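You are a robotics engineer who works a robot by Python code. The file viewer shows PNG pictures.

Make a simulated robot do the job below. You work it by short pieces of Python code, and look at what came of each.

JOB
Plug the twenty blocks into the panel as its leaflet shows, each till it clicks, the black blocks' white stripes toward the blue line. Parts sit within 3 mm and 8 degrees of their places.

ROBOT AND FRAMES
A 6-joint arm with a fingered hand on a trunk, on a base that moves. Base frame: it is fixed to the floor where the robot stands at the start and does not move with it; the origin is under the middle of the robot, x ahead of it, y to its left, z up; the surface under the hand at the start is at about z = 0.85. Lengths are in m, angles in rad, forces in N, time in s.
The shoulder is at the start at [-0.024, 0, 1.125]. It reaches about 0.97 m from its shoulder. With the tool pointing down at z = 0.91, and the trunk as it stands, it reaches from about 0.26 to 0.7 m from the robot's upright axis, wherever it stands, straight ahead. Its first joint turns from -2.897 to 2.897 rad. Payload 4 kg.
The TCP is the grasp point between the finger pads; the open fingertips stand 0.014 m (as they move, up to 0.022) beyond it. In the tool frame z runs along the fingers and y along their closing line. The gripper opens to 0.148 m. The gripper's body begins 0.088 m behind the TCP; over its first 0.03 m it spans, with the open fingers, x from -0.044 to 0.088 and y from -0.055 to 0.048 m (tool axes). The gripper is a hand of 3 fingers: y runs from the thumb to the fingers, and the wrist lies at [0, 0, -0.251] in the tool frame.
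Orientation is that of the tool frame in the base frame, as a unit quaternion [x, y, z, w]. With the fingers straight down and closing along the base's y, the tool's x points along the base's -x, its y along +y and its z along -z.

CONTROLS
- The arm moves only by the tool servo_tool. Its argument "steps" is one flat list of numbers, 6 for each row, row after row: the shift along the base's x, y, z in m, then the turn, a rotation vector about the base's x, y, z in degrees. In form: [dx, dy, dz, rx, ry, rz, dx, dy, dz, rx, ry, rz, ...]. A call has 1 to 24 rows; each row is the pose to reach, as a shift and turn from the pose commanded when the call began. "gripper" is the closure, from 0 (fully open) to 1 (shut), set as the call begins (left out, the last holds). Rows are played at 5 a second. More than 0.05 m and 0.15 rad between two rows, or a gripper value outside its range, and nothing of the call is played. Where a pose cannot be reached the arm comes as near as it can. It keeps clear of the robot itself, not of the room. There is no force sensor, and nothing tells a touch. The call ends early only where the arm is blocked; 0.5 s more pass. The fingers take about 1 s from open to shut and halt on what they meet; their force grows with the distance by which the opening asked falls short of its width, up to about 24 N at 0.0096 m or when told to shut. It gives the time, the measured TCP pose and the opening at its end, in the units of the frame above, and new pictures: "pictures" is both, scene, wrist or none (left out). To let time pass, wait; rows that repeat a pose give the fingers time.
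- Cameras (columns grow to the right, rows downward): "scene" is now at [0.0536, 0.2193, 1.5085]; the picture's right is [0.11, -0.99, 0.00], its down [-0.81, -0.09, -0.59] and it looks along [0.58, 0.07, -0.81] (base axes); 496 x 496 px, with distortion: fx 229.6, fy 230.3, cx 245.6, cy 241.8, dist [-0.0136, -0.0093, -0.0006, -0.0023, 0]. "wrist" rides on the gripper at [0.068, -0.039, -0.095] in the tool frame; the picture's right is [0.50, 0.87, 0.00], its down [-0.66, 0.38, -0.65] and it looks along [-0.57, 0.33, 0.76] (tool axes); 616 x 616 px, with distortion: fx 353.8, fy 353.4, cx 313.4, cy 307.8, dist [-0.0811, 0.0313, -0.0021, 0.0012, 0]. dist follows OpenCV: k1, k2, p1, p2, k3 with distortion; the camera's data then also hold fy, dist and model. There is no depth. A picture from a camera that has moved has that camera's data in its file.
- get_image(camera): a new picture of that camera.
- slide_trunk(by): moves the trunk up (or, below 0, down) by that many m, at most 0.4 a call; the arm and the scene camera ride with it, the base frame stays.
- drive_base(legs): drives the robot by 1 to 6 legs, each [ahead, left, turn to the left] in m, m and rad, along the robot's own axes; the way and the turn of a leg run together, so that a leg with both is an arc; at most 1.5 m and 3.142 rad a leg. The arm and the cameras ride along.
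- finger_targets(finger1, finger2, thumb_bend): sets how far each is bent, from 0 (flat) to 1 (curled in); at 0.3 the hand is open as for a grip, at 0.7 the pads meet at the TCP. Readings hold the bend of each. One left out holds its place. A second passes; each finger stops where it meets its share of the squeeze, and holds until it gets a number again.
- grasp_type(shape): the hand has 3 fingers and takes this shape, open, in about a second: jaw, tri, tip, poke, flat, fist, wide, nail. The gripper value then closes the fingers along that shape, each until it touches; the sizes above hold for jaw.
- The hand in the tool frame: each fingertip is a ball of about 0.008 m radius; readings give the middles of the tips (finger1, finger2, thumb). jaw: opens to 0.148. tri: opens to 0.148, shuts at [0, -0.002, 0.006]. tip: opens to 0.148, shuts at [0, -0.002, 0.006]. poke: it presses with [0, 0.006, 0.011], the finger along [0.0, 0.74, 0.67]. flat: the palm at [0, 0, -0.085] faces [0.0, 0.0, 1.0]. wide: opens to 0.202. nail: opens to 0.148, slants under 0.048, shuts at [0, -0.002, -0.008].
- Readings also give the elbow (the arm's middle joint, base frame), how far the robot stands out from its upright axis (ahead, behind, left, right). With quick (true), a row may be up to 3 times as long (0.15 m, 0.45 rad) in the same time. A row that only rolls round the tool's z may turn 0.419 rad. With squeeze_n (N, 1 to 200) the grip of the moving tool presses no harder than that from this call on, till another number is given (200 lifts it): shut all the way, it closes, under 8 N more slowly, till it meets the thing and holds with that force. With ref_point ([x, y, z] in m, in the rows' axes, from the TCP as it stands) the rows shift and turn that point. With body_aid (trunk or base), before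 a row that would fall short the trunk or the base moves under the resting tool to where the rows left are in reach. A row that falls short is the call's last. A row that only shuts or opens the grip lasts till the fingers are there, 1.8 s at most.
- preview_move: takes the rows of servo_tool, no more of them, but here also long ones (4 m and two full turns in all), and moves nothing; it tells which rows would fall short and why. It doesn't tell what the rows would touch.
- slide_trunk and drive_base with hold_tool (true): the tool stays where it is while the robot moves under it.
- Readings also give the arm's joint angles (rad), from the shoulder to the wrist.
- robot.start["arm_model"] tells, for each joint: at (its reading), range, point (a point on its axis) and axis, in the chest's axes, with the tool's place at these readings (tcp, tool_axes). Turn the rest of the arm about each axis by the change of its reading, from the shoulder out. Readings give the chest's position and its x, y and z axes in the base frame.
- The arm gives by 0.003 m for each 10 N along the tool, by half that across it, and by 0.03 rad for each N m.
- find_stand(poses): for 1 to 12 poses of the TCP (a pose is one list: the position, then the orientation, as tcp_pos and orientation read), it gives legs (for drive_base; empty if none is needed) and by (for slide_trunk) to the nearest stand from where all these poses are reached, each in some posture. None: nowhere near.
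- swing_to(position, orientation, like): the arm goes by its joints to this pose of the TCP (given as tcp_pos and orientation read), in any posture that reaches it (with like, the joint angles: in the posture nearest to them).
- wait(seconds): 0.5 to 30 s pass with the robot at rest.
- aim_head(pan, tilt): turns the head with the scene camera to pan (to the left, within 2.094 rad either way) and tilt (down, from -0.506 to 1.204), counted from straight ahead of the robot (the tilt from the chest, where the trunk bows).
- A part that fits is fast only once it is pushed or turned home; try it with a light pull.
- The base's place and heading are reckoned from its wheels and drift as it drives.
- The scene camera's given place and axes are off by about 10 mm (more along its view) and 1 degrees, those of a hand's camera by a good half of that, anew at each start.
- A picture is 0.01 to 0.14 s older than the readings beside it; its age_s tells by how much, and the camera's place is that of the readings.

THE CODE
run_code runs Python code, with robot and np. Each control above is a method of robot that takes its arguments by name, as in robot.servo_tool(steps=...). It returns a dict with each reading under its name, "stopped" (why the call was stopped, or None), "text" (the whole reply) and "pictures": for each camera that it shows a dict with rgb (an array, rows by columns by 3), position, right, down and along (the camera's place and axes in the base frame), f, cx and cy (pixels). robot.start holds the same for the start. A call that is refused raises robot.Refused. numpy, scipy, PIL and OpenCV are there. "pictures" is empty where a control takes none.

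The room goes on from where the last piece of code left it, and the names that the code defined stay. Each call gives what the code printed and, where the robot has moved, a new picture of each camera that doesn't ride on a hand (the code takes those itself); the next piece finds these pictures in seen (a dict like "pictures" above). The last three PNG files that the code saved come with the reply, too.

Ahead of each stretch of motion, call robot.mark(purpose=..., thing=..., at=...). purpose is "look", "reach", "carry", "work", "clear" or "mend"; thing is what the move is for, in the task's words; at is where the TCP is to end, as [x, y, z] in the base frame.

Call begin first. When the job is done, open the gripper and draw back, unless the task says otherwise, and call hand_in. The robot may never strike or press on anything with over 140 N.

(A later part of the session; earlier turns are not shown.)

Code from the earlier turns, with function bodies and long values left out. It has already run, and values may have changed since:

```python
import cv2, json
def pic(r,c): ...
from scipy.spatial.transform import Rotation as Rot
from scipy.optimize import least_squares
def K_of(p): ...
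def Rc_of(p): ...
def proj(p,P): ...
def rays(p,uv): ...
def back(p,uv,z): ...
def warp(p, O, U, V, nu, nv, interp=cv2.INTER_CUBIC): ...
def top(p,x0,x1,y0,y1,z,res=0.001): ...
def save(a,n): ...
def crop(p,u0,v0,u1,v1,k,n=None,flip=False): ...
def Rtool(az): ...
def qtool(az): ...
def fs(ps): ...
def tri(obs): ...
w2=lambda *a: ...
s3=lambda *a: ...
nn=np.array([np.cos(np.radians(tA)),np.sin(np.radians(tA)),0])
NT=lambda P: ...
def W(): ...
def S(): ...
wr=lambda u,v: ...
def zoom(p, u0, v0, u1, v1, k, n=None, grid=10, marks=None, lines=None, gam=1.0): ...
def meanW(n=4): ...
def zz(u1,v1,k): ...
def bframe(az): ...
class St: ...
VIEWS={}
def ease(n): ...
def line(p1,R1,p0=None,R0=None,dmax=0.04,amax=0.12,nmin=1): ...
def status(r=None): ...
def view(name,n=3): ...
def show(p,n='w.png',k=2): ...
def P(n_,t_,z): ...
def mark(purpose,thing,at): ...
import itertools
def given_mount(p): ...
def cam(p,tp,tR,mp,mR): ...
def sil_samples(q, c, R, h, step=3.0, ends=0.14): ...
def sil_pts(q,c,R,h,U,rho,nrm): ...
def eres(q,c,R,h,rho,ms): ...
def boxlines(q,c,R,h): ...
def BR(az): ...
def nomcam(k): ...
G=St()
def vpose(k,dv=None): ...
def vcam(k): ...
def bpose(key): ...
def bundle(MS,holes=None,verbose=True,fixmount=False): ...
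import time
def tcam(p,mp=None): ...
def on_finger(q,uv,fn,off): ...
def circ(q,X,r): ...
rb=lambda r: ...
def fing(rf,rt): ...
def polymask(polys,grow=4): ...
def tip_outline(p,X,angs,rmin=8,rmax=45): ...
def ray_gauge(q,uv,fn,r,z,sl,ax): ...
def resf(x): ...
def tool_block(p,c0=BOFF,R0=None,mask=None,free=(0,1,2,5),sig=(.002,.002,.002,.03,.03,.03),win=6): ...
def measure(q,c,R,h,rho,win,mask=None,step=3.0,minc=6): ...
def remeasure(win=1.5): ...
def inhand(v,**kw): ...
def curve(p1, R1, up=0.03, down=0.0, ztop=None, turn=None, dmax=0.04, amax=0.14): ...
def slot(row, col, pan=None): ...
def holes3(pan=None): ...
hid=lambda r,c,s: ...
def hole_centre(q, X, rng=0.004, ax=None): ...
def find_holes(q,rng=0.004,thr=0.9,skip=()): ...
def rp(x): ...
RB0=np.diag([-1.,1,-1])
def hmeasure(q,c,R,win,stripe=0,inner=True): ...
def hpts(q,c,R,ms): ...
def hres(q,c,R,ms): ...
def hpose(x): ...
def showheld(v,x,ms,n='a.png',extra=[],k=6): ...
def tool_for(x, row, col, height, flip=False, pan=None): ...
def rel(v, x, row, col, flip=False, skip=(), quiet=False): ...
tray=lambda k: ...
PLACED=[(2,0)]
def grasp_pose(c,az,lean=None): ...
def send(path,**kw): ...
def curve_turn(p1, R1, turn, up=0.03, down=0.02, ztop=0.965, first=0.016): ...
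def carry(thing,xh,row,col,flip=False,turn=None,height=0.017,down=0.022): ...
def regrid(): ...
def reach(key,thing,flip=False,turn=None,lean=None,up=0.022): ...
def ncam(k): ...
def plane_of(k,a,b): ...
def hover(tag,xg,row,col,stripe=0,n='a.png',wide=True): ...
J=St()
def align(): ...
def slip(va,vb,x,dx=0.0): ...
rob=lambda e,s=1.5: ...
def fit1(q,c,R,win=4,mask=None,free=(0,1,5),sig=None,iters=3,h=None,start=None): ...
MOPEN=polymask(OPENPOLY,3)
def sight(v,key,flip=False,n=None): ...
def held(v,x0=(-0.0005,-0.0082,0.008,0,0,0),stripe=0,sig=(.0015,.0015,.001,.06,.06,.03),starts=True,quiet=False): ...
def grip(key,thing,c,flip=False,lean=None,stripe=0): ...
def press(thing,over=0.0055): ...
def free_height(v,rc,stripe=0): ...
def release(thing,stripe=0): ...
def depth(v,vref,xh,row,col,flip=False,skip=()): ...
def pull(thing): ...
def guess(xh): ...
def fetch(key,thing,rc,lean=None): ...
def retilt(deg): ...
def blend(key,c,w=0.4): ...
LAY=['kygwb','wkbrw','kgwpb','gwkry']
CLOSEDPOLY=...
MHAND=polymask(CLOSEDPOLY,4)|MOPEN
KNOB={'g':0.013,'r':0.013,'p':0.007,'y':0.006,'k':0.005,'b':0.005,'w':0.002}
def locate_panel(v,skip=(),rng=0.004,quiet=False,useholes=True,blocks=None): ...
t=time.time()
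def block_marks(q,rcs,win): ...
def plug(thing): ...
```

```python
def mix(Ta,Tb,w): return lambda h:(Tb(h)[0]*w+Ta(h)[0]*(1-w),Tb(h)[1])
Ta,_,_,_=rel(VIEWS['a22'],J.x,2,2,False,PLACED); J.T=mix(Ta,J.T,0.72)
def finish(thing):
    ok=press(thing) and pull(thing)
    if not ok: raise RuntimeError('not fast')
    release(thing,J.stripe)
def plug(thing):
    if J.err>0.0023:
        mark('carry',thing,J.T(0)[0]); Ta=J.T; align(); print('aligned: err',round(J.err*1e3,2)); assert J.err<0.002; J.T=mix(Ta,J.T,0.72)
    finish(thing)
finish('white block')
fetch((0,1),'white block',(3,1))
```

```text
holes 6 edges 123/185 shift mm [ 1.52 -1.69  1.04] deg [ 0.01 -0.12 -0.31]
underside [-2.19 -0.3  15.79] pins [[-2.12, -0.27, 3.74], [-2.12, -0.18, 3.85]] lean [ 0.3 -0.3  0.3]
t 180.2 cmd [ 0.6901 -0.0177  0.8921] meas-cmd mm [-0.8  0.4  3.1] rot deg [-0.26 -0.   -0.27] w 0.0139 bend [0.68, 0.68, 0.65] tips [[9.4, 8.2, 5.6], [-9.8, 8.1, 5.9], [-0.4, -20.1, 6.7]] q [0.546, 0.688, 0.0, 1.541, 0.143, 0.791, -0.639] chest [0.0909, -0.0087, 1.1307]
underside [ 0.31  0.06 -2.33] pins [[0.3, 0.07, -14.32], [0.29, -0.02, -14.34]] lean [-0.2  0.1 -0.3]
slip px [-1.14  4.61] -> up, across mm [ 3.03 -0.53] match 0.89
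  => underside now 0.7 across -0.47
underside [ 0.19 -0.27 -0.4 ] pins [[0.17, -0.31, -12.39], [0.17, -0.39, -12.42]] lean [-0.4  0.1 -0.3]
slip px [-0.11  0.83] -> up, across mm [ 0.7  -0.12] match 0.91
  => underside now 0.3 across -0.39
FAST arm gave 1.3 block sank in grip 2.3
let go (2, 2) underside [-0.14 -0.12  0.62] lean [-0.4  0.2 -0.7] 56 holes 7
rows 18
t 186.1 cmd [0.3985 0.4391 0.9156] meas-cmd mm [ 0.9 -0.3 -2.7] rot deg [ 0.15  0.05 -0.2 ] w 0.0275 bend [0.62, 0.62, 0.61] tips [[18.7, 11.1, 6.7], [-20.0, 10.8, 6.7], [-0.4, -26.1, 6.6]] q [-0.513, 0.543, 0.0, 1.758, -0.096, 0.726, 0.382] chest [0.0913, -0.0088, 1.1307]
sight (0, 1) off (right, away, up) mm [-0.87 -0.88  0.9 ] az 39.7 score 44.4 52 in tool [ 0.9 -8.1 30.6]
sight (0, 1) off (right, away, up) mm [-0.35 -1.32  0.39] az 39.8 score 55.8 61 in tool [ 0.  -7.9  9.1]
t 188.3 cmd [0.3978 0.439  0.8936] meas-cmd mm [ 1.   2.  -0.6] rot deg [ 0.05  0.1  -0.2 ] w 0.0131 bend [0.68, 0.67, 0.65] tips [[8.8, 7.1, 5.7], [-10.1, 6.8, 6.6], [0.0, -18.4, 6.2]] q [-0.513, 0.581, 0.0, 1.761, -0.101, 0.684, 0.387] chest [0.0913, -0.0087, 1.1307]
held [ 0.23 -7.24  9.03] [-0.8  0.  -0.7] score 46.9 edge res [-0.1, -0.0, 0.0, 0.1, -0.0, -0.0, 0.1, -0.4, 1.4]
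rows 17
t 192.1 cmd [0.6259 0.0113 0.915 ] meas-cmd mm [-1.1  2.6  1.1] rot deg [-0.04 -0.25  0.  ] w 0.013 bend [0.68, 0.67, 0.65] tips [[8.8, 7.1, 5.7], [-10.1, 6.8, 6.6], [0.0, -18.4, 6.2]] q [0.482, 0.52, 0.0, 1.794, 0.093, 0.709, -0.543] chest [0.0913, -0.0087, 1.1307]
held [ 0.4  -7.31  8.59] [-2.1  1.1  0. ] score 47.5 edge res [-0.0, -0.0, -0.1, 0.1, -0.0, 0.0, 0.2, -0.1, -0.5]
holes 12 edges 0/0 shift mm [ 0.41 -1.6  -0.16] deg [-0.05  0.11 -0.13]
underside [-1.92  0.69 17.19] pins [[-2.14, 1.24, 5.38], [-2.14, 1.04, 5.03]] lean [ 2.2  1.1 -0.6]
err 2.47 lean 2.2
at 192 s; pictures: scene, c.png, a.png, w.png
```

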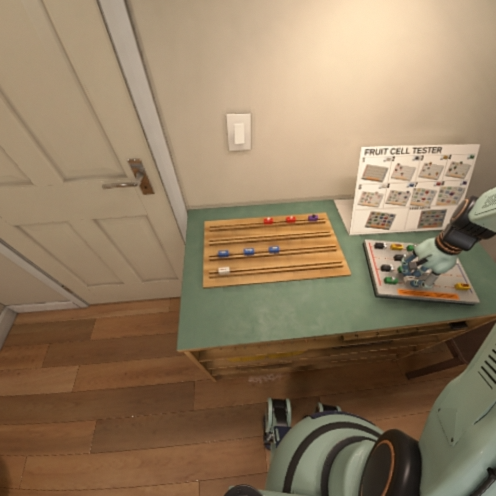

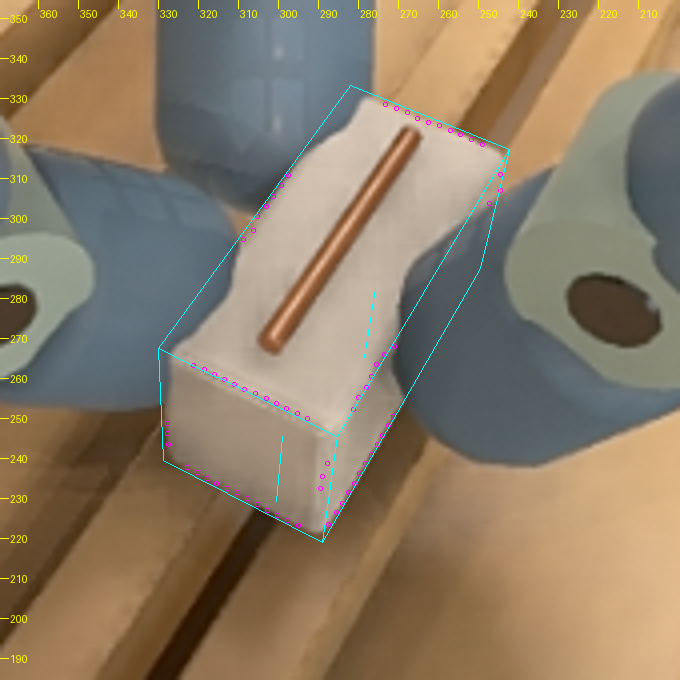

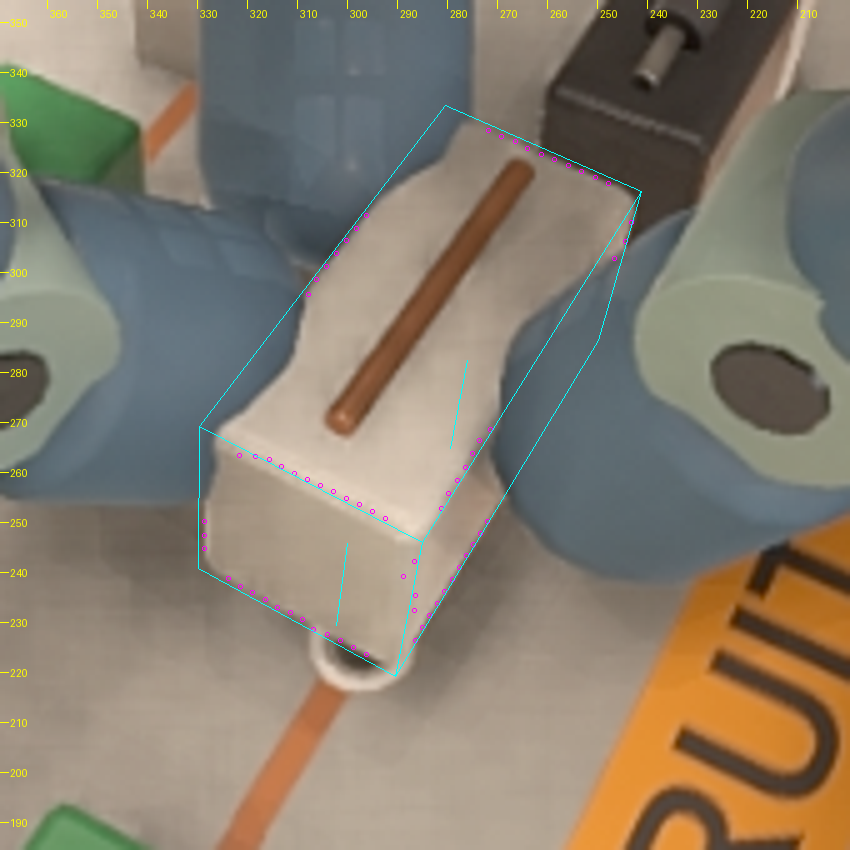

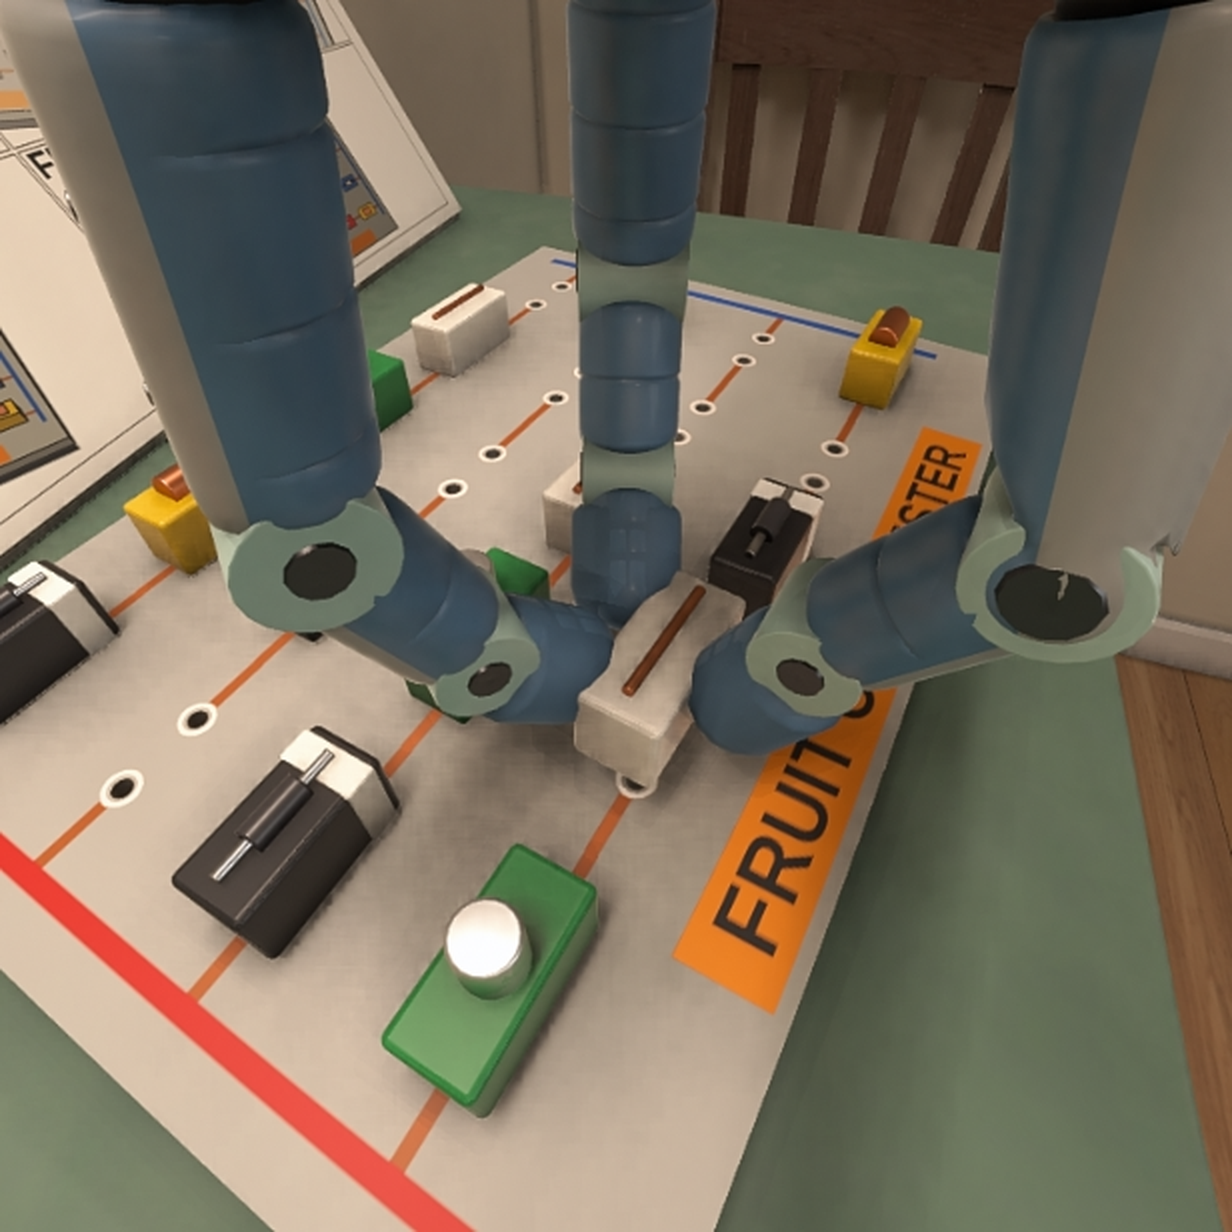

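```python
G.pan[:2]+=[0.0005,-0.0016]; G.grid[0]+=-0.0008*nn[:2]
plug('white block')
fetch((0,0),'white block',(1,0))
```

```text
held [ 0.42 -7.33  8.51] [-2.3  1.2  0. ] score 46.9 edge res [-0.0, -0.0, 0.0, 0.1, -0.0, -0.0, 0.1, 0.0, -1.0]
holes 12 edges 0/0 shift mm [-0.33  0.95  0.87] deg [-0.02  0.06 -0.29]
underside [ 0.95 -0.26 13.25] pins [[0.94, -0.27, 1.26], [0.94, -0.22, 1.24]] lean [0.1 0.1 0.2]
aligned: err 0.97
t 194.7 cmd [0.6264 0.0106 0.8928] meas-cmd mm [0.5 2.5 3.2] rot deg [-0.03 -0.24 -0.21] w 0.0143 bend [0.67, 0.68, 0.64] tips [[9.9, 8.3, 6.3], [-9.8, 7.9, 6.9], [0.0, -20.1, 6.0]] q [0.463, 0.571, 0.0, 1.768, 0.033, 0.709, -0.489] chest [0.0908, -0.0088, 1.1307]
underside [ 0.07 -0.04 -1.7 ] pins [[0.08, 0.04, -13.7], [0.08, -0.08, -13.69]] lean [ 0.1 -0.  -0.4]
slip px [-0.6   4.32] -> up, across mm [2.34 0.03] match 0.87
  => underside now 0.64 across -0.01
underside [ 0.37 -0.45 -0.1 ] pins [[0.36, -0.36, -12.1], [0.36, -0.5, -12.11]] lean [ 0.1  0.  -0.4]
slip px [1.22 1.21] -> up, across mm [0.79 0.36] match 0.88
  => underside now 0.68 across -0.08
FAST arm gave 1.5 block sank in grip 1.6
let go (3, 1) underside [-0.18 -0.06  0.67] lean [-0.3  0.1 -0.7] 60 holes 10
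rows 18
t 200.6 cmd [0.3439 0.5038 0.9156] meas-cmd mm [ 0.1  0.1 -0.6] rot deg [-0.05 -0.1  -0.05] w 0.028 bend [0.62, 0.62, 0.6] tips [[20.1, 12.1, 5.9], [-19.7, 12.3, 5.4], [-0.3, -27.4, 6.3]] q [-0.665, 0.614, 0.0, 1.634, -0.115, 0.792, 0.539] chest [0.0914, -0.0086, 1.1307]
sight (0, 0) off (right, away, up) mm [-1.07  0.52  0.66] az 39.7 score 48.6 55 in tool [ 1.1 -6.7 30.8]
sight (0, 0) off (right, away, up) mm [-0.22  0.08  0.47] az 39.7 score 52.2 57 in tool [-0.2 -7.   9. ]
t 202.9 cmd [0.3435 0.5041 0.8936] meas-cmd mm [0.5 1.6 0.8] rot deg [ 0.1  -0.05 -0.05] w 0.0115 bend [0.68, 0.68, 0.65] tips [[8.7, 7.3, 5.0], [-9.1, 7.6, 6.1], [0.3, -18.2, 6.3]] q [-0.663, 0.653, 0.0, 1.635, -0.119, 0.75, 0.545] chest [0.0913, -0.0087, 1.1307]
held [ 0.1  -6.34  8.97] [ 2.2  0.  -2.2] score 42.8 edge res [-0.2, -0.0, 0.4, 0.2, -0.0, 0.0, 0.1, -1.1, 1.8]
rows 18
t 206.8 cmd [0.6766 0.0981 0.9153] meas-cmd mm [1.2 1.8 0.7] rot deg [-0.23  0.02  0.2 ] w 0.0115 bend [0.68, 0.68, 0.64] tips [[10.3, 7.0, 5.3], [-8.0, 7.9, 7.2], [0.3, -18.2, 6.3]] q [0.333, 0.609, 0.0, 1.597, 0.08, 0.763, -0.356] chest [0.0915, -0.0088, 1.1307]
held [ 0.56 -5.99  9.01] [ 3.  -1.3 -5.1] score 42.2 edge res [-0.2, -0.1, 0.0, -0.0, 0.1, 0.0, -0.1, -0.7, -0.8]
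holes 6 edges 91/138 shift mm [-1.07  0.47 -0.76] deg [ 0.26 -0.29 -0.08]
underside [ 0.72  0.98 17.38] pins [[1.04, 0.4, 5.14], [1.01, 1.37, 5.62]] lean [-0.5 -1.5  2.9]
err 1.7 lean 2.9
at 207 s; pictures: scene, c.png, a.png, w.png
```

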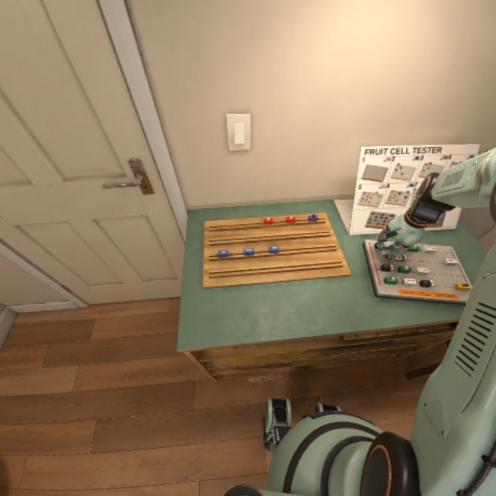

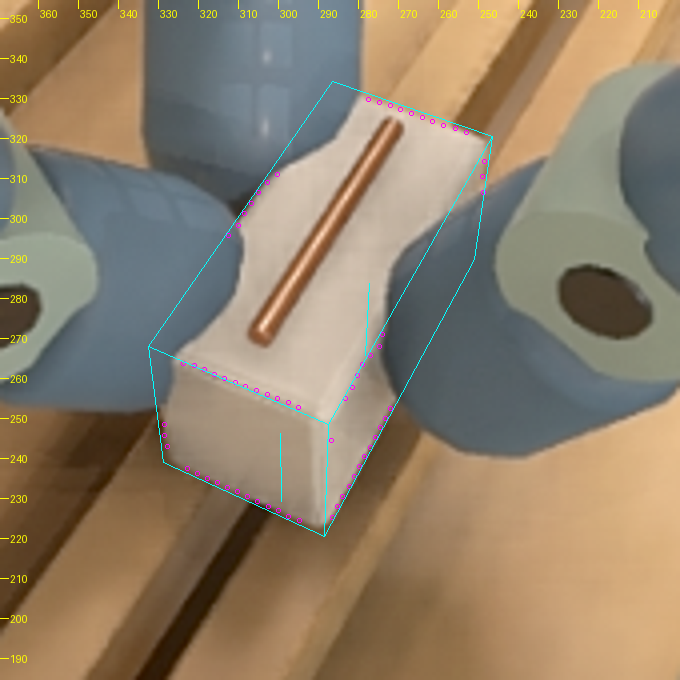

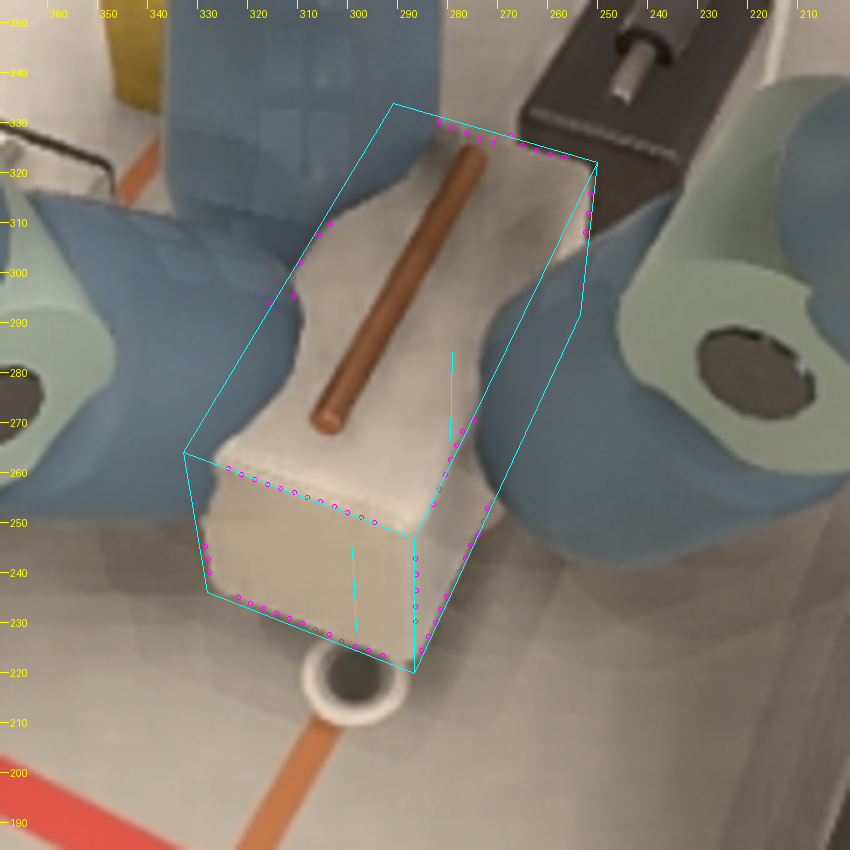

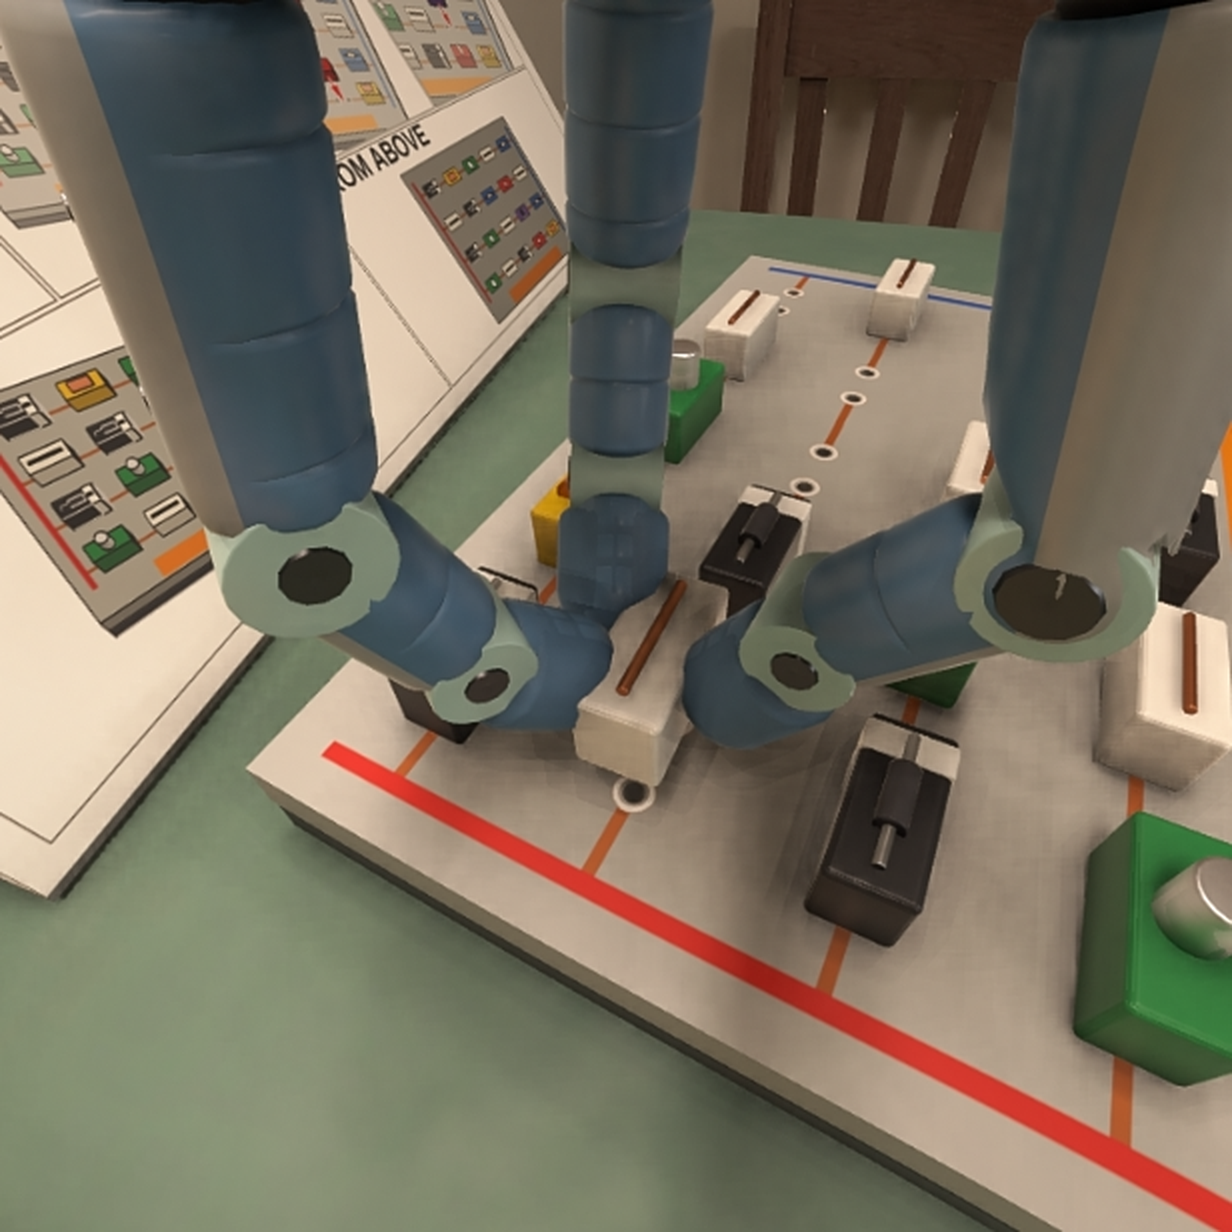

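```python
def plug(thing):
    Tm=lambda h,x=J.x.copy(),rc=J.rc:tool_for(x,*rc,h)
    if J.err>0.0025:
        mark('carry',thing,J.T(0)[0]); Ta=J.T; align(); print('aligned: err',round(J.err*1e3,2)); assert J.err<0.002; J.T=mix(Ta,J.T,0.72)
    else:
        Ts=J.T; J.T=lambda h:(Ts(h)[0]+0.22*(Tm(h)[0]-Ts(h)[0])*[1,1,0],Ts(h)[1])
    finish(thing)
plug('white block')
fetch((1,2),'blue block',(0,4))
```

```text
t 208.6 cmd [0.6759 0.0975 0.8924] meas-cmd mm [1.4 1.3 1.8] rot deg [ 0.05 -0.23 -0.23] w 0.0139 bend [0.68, 0.7, 0.65] tips [[10.3, 7.0, 5.3], [-6.2, 8.3, 5.4], [-0.4, -19.8, 6.9]] q [0.346, 0.642, 0.0, 1.607, 0.133, 0.716, -0.354] chest [0.0913, -0.0087, 1.1307]
holes 0 edges 88/115 shift mm [-1.62  0.39 -3.74] deg [-0.07 -0.02  0.08]
underside [ 0.31  0.92 -2.56] pins [[0.27, 1.03, -14.53], [0.27, 0.97, -14.58]] lean [ 0.4  0.2 -0.2]
slip px [-1.89  4.83] -> up, across mm [ 3.28 -0.84] match 0.73
  => underside now 0.73 across 0.08
underside [ 0.48  0.8  -1.76] pins [[0.43, 0.89, -13.72], [0.43, 0.85, -13.79]] lean [ 0.3  0.2 -0.1]
slip px [-1.09  2.09] -> up, across mm [ 1.93 -0.61] match 0.72
  => underside now 0.18 across 0.19
FAST arm gave 2.5 block sank in grip 1.4
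let go (1, 0) underside [ 0.05 -0.06  0.63] lean [-0.1 -0.1  0.1] 53 holes 8
rows 13
t 213.9 cmd [0.5017 0.4147 0.9156] meas-cmd mm [2.3 1.8 0.4] rot deg [ 0.05  0.1  -0.05] w 0.031 bend [0.62, 0.62, 0.6] tips [[20.0, 11.5, 6.2], [-19.2, 11.7, 6.3], [0.6, -30.8, 7.8]] q [-0.333, 0.627, 0.0, 1.566, -0.058, 0.826, 0.168] chest [0.0912, -0.0087, 1.1307]
sight (1, 2) off (right, away, up) mm [-0.33 -0.73  0.13] az 39.8 score 49.7 52 in tool [ 0.3 -7.9 31.4]
sight (1, 2) off (right, away, up) mm [-0.38 -0.04  0.05] az 39.7 score 46.9 58 in tool [ 0.3 -6.6  9.4]
t 216.2 cmd [0.5012 0.4144 0.8936] meas-cmd mm [-1.   1.5  0.8] rot deg [ 0.1  -0.05 -0.05] w 0.0131 bend [0.68, 0.68, 0.65] tips [[9.7, 7.6, 5.9], [-8.7, 7.5, 7.5], [0.4, -18.4, 6.8]] q [-0.332, 0.658, 0.0, 1.578, -0.059, 0.78, 0.169] chest [0.0913, -0.0087, 1.1307]
held [-0.26 -7.4   9.36] [-0.6  0.5 -0.7] score 43.9 edge res [-0.1, 0.0, 0.0, -0.1, 0.1, -0.1, 0.0, -0.2, -1.5]
rows 19
t 220.4 cmd [ 0.8188 -0.069   0.9154] meas-cmd mm [ 0.2  0.3 -0.3] rot deg [-0.1   0.17  0.05] w 0.014 bend [0.67, 0.67, 0.65] tips [[9.5, 6.7, 6.7], [-11.4, 5.7, 6.5], [0.4, -19.6, 7.5]] q [0.599, 1.091, 0.0, 0.654, 0.068, 1.285, -0.611] chest [0.0912, -0.0087, 1.1307]
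held [-0.56 -7.6   9.47] [-3.4  2.3  0.7] score 37.2 edge res [0.2, 0.0, 0.2, 1.7, 0.0, 0.0, 0.2, 0.6, -0.8]
holes 3 edges 73/103 shift mm [-0.93  1.31  0.65] deg [-0.02 -0.33 -0.03]
underside [ 1.57  0.44 15.9 ] pins [[1.16, 1.34, 4.26], [1.15, 0.9, 3.58]] lean [ 3.2  2.  -1.4]
err 1.78 lean 3.2
at 220 s; pictures: scene, c.png, a.png, w.png
```

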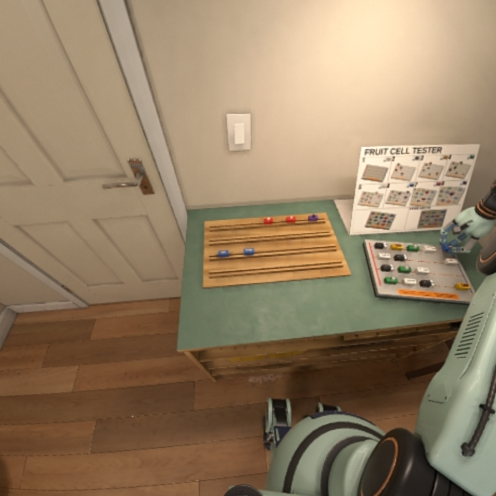

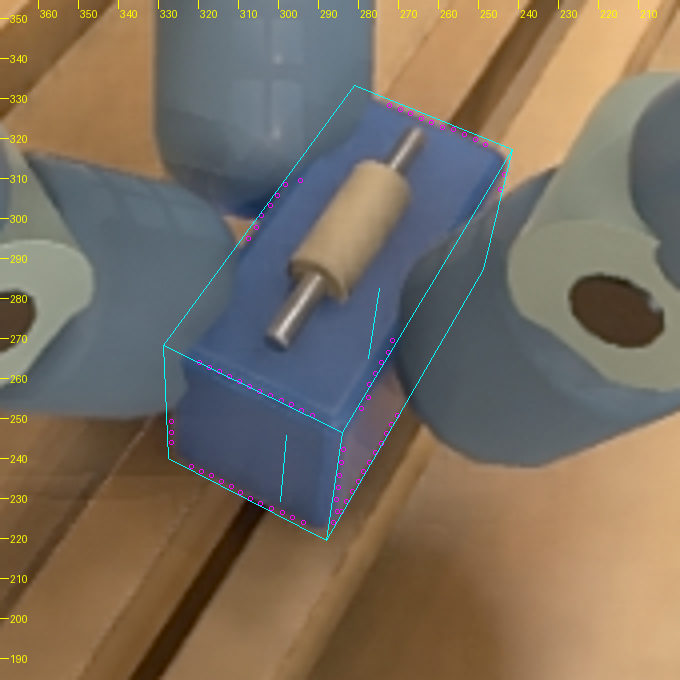

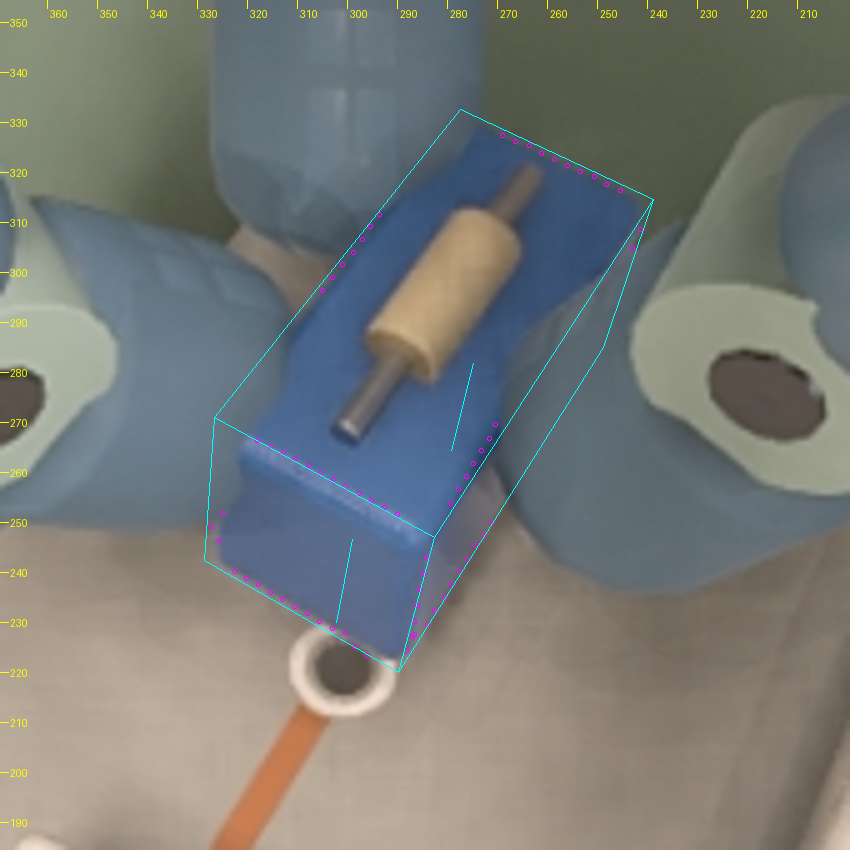

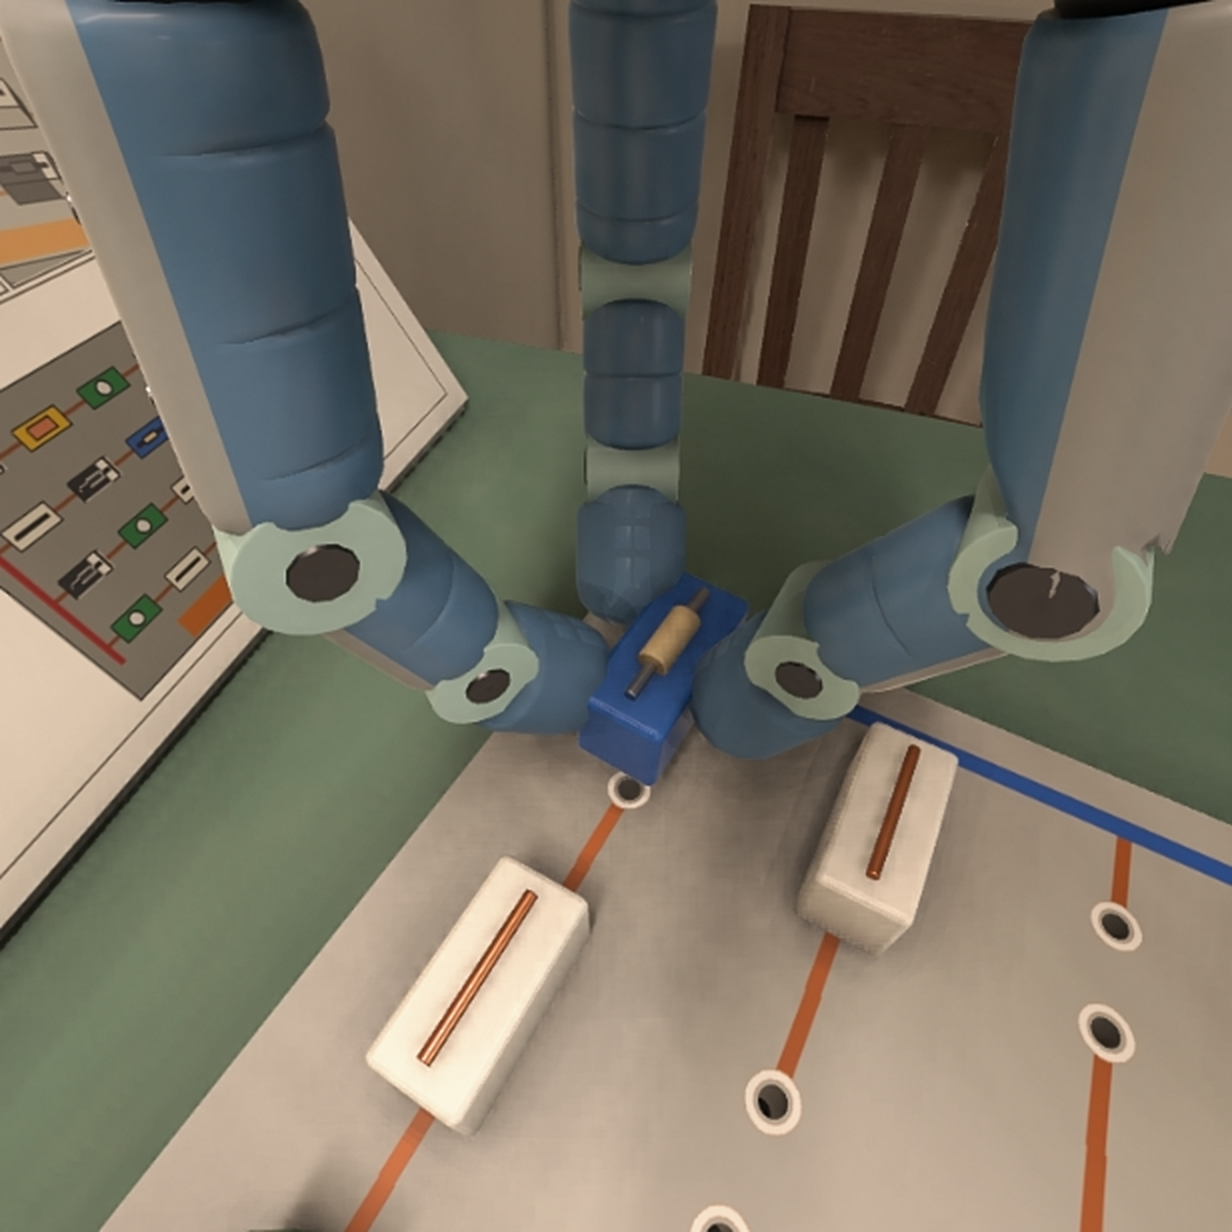

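```python
def refit(tilt,pitch):
    x0=J.x.copy(); x0[3]=np.radians(tilt); x0[4]=np.radians(pitch)
    J.x,J.ms=held(J.v,x0=x0,stripe=0,starts=False,sig=(.0007,.0007,.0005,.005,.003,.015)); J.T,bot,pins,ang=rel(J.v,J.x,*J.rc,False,PLACED)
    J.lean=np.abs(ang).max(); J.err=max(np.linalg.norm(p[:2]) for p in pins); showheld(J.v,J.x,J.ms,'a.png',k=5)
refit(-2.6,0.4)
t=send([J.T(0.015),J.T(-0.0055),J.T(0.05)],preview=True); print(t[:100]); assert 'every row' in t
plug('blue block')
```

```text
held [-0.77 -7.47  9.95] [-2.7  0.4  1.3] score 35.2 edge res [0.1, 0.0, 0.1, 1.4, 0.1, 0.1, -1.1, -0.0, -1.4]
holes 3 edges 73/103 shift mm [-0.93  1.31  0.65] deg [-0.02 -0.33 -0.03]
underside [ 2.08  0.45 15.41] pins [[2.08, 1.3, 3.44], [2.07, 0.66, 3.4]] lean [ 2.5  0.1 -2. ]
every row is in reach
fingertips at the last pose, as now bent (base frame): [[0.819, -0.054, 0.942]
t 222.2 cmd [ 0.8183 -0.0671  0.8941] meas-cmd mm [1.  1.6 2.5] rot deg [-0.2  -0.26 -0.41] w 0.0147 bend [0.68, 0.68, 0.63] tips [[10.2, 8.0, 5.1], [-10.3, 7.0, 5.9], [0.1, -20.7, 6.3]] q [0.586, 1.148, 0.0, 0.583, 0.04, 1.323, -0.62] chest [0.091, -0.0088, 1.1307]
underside [ 0.19 -0.49 -2.28] pins [[0.23, -0.4, -14.31], [0.23, -0.49, -14.25]] lean [ 0.2 -0.2 -0.3]
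slip px [0.06 6.3 ] -> up, across mm [3.4  0.36] match 0.9
  => underside now 1.12 across -0.13
NOT SEATED?
Traceback (most recent call last):
  File "code71", line 8, in <module>
    plug('blue block')
    ~~~~^^^^^^^^^^^^^^
  File "code70", line 8, in plug
    finish(thing)
    ~~~~~~^^^^^^^
  File "code68", line 6, in finish
    if not ok: raise RuntimeError('not fast')
               ^^^^^^^^^^^^^^^^^^^^^^^^^^^^^^
RuntimeError: not fast
at 222 s; pictures: scene, a.png, b.png
```

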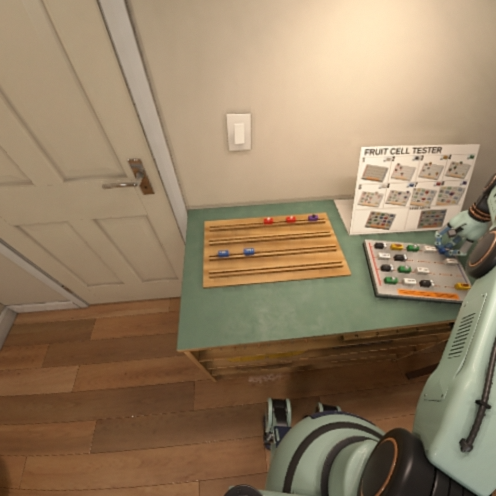

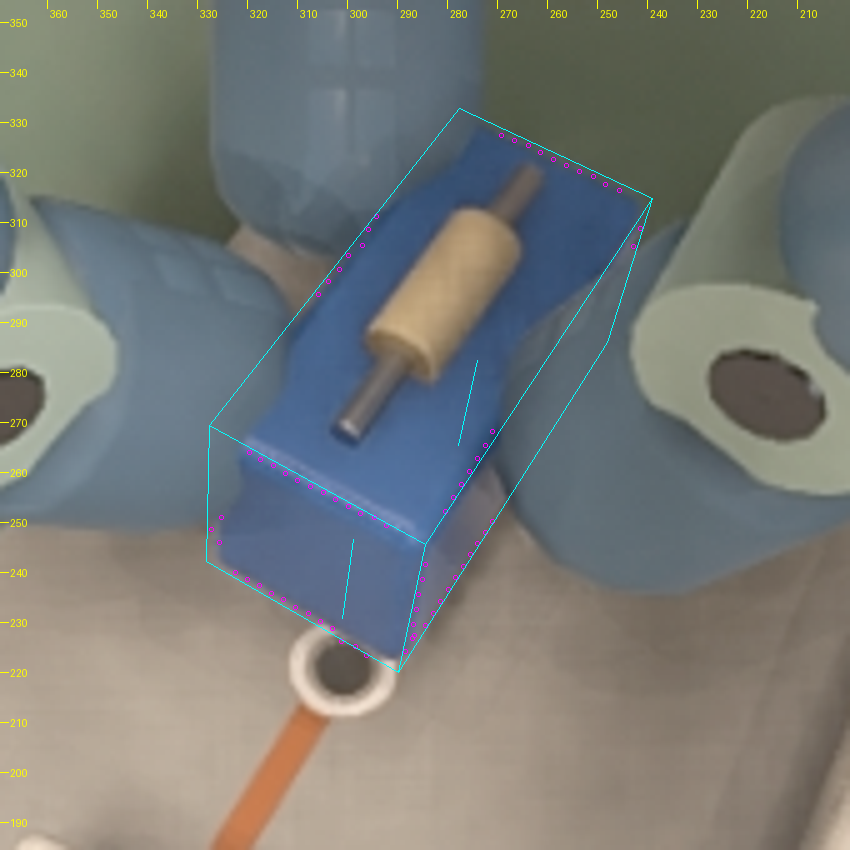

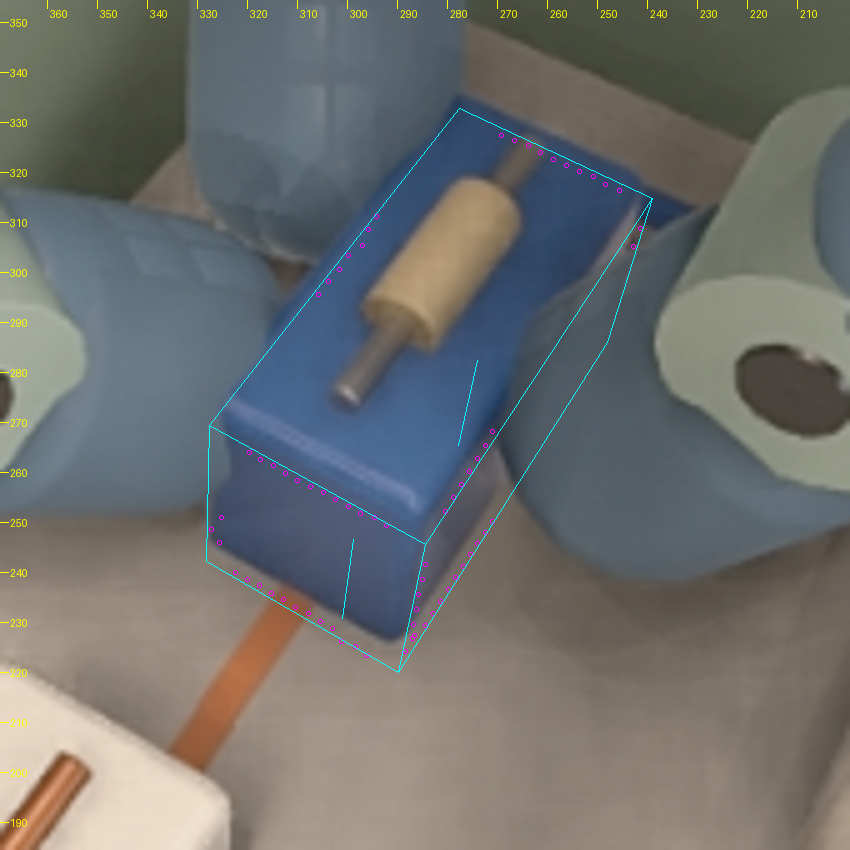

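```python
v=VIEWS['d04']; f,dR=locate_panel(v,PLACED); tp,tR=v['cmd']; B=dR@BR(G.pan[3]); s0=f(slot(0,4))
for h0 in(0.0003,0.0018):
    c=tR.T@(s0+B[:,2]*(h0+G.h[2])-tp); x0=np.r_[c,Rot.from_matrix(tR.T@B@RB0.T).as_rotvec()]
    x,ms=held(v,x0=x0,starts=False,sig=(.0001,.00015,.002,.01,.005,.01)); print('underside',((B.T@(tp+tR@x[:3]-s0))[2]-G.h[2])*1e3)
ok=pull('blue block')
```

```text
holes 3 edges 71/105 shift mm [-0.23  1.43 -2.6 ] deg [ 0.02 -0.05  0.23]
held [-0.65 -7.14  7.44] [-2.2  0.6  1.1] score 44.7 edge res [-0.3, -0.0, -0.2, 1.0, -0.0, -0.0, 0.4, -0.0, -1.6]
underside 0.2037506334218262
held [-0.65 -7.15  7.44] [-2.2  0.6  1.1] score 44.3 edge res [-0.4, 0.0, -0.2, 0.9, -0.1, 0.0, 0.4, -0.0, -1.6]
underside 0.2099258234570904
underside [-0.19 -0.03  0.54] pins [[-0.16, 0.06, -11.48], [-0.16, -0.03, -11.44]] lean [ 0.2 -0.1 -0.3]
slip px [-0.97  1.14] -> up, across mm [ 0.57 -0.2 ] match 0.89
  => underside now 1.1 across -0.23
FAST arm gave 0.1 block sank in grip 2.8
at 223 s; pictures: scene, b.png
```

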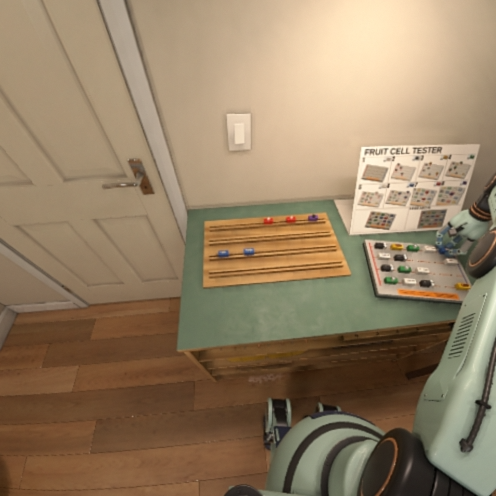

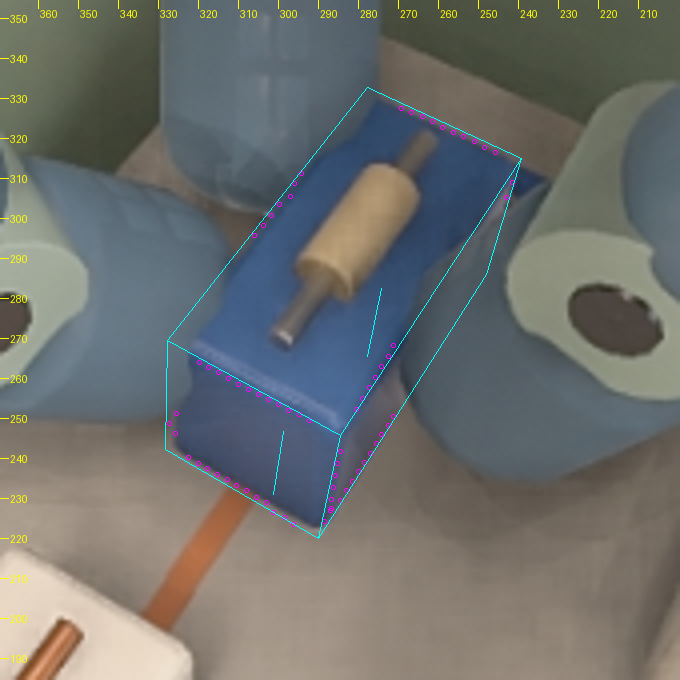

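```python
def direct(v,rc):
    f,dR=locate_panel(v,PLACED,quiet=True); tp,tR=v['cmd']; B=dR@BR(G.pan[3]); s0=f(slot(*rc))
    c=tR.T@(s0+B[:,2]*(0.001+G.h[2])-tp); x0=np.r_[c,Rot.from_matrix(tR.T@B@RB0.T).as_rotvec()]
    x,ms=held(v,x0=x0,starts=False,sig=(.0001,.00015,.002,.01,.005,.01),quiet=True); h=(B.T@(tp+tR@x[:3]-s0))[2]-G.h[2]; print('  direct fit: underside',round(h*1e3,2)); return h
send([J.T(0.0027)]); v=view('e04b'); h=depth(v,J.v,J.x,0,4,False,PLACED); direct(v,(0,4)); print('arm gave',2.7-J.bot[2]*1e3)
assert h-J.hd<0.0006
release('blue block')
```

```text
underside [-0.02  0.03  0.79] pins [[0.0, 0.13, -11.23], [0.0, 0.04, -11.2]] lean [ 0.3 -0.1 -0.3]
slip px [-0.66  0.44] -> up, across mm [ 0.36 -0.2 ] match 0.86
  => underside now 1.15 across -0.17
  direct fit: underside 0.29
arm gave 1.9117802244386608
let go (0, 4) underside [-0.   -0.17  0.29] lean [-0.3  0.1  0. ] 61 holes 3
at 225 s; pictures: scene
```

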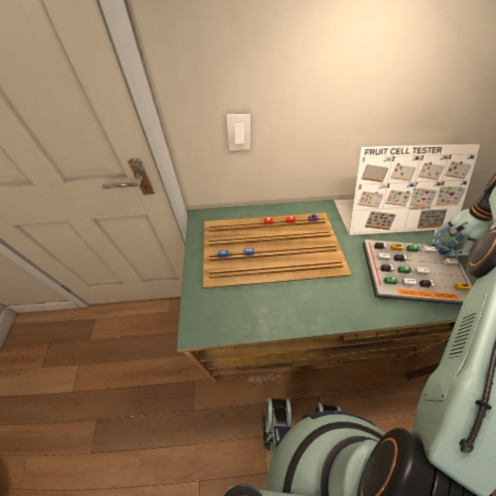

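```python
def press(thing,over=0.0055):
    T=J.T; mark('work',thing,T(0)[0]); h0=max(0.014,min(J.h-0.001,0.016))
    hs=([h0] if J.err>0.0007 or J.lean>1 else [])+[0.0125,0.009,0.0045,0.0005,-over*0.55,-over]
    send([T(h) for h in hs]); status()
    v=view('d%d%d'%J.rc); h=depth(v,J.v,J.x,*J.rc,False,PLACED); J.hd=h; hd=direct(v,J.rc)
    if h>0.0014 or hd>0.0011: showheld(v,J.x,J.ms,'b.png',k=5); print('NOT SEATED?'); return False
    return True
def pull(thing):
    T=J.T; s0=J.slip; up=0.0025+J.hd-0.6*np.clip(s0,0,0.005); send([T(up-0.003),T(up)])
    v=view('e%d%d'%J.rc); h=depth(v,J.v,J.x,*J.rc,False,PLACED); showheld(v,J.x,J.ms,'b.png',k=4)
    ok=h-J.hd<0.0007; print('FAST' if ok else 'CAME ALONG?','arm gave',round((up-J.bot[2])*1e3,1),'block sank in grip',round((s0-J.slip)*1e3,1))
    if ok: PLACED.append(J.rc)
    return ok
def hover(tag,xg,row,col,stripe=0,n='a.png',wide=True):
    v=view(tag); x,ms=held(v,x0=xg,stripe=stripe,starts=wide,sig=(.001,.001,.0006,.04,.012,.03) if wide else (.0005,.0005,.0004,.02,.01,.015))
    T,bot,pins,ang=rel(v,x,row,col,False,PLACED); showheld(v,x,ms,n,k=5)
    J.v,J.x,J.T,J.ms,J.rc,J.stripe=v,x,T,ms,(row,col),stripe; J.err=max(np.linalg.norm(p[:2]) for p in pins); J.lean=np.abs(ang).max(); J.h=bot[2]
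fetch((1,1),'blue block',(2,4))
```

```text
rows 21
t 229.5 cmd [0.4477 0.4799 0.9156] meas-cmd mm [ 0.5  4.  -0.9] rot deg [-0.35 -0.21 -0.41] w 0.0283 bend [0.62, 0.62, 0.61] tips [[19.8, 11.9, 6.2], [-18.9, 11.1, 6.4], [0.1, -26.8, 5.9]] q [-0.487, 0.677, 0.0, 1.482, -0.086, 0.869, 0.34] chest [0.0913, -0.0086, 1.1307]
sight (1, 1) off (right, away, up) mm [ 1.36 -0.88  0.51] az 39.8 score 44.5 51 in tool [-1.4 -8.1 31. ]
sight (1, 1) off (right, away, up) mm [ 0.43 -0.13  0.24] az 39.8 score 47.1 58 in tool [ 0.1 -6.7  9.3]
t 231.6 cmd [0.4475 0.4791 0.8936] meas-cmd mm [-0.2  2.3 -0. ] rot deg [-0.2  -0.16 -0.41] w 0.0129 bend [0.68, 0.68, 0.65] tips [[9.8, 6.9, 7.5], [-8.5, 8.3, 5.7], [-0.1, -19.1, 6.9]] q [-0.482, 0.707, 0.0, 1.496, -0.087, 0.826, 0.34] chest [0.0913, -0.0087, 1.1307]
held [ 0.36 -7.01  9.06] [-0.5 -0.  -2. ] score 44.2 edge res [0.1, -0.0, 0.1, -0.1, 0.1, 0.0, 0.2, -0.2, -1.2]
rows 21
t 236.3 cmd [ 0.7418 -0.1118  0.9151] meas-cmd mm [-0.8  2.9  0.5] rot deg [-0.01  0.24  0.18] w 0.0127 bend [0.67, 0.68, 0.66] tips [[11.0, 7.9, 5.7], [-8.0, 11.0, 6.3], [-0.2, -18.2, 7.4]] q [0.682, 0.824, 0.0, 1.211, 0.101, 1.009, -0.709] chest [0.0913, -0.0087, 1.1307]
held [ 0.97 -5.77  8.76] [-0.4  0.7 -4. ] score 35.4 edge res [0.1, 0.1, 0.5, -0.6, 0.0, 0.0, 0.6, -0.2, -1.4]
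holes 6 edges 62/86 shift mm [ 0.72 -0.38 -0.65] deg [-0.08 -0.2  -0.28]
underside [-1.38  0.84 17.57] pins [[-1.55, 0.53, 5.72], [-1.57, 1.3, 5.43]] lean [0.4 0.9 2.3]
err 2.04 lean 2.3
at 236 s; pictures: scene, c.png, a.png, w.png
```

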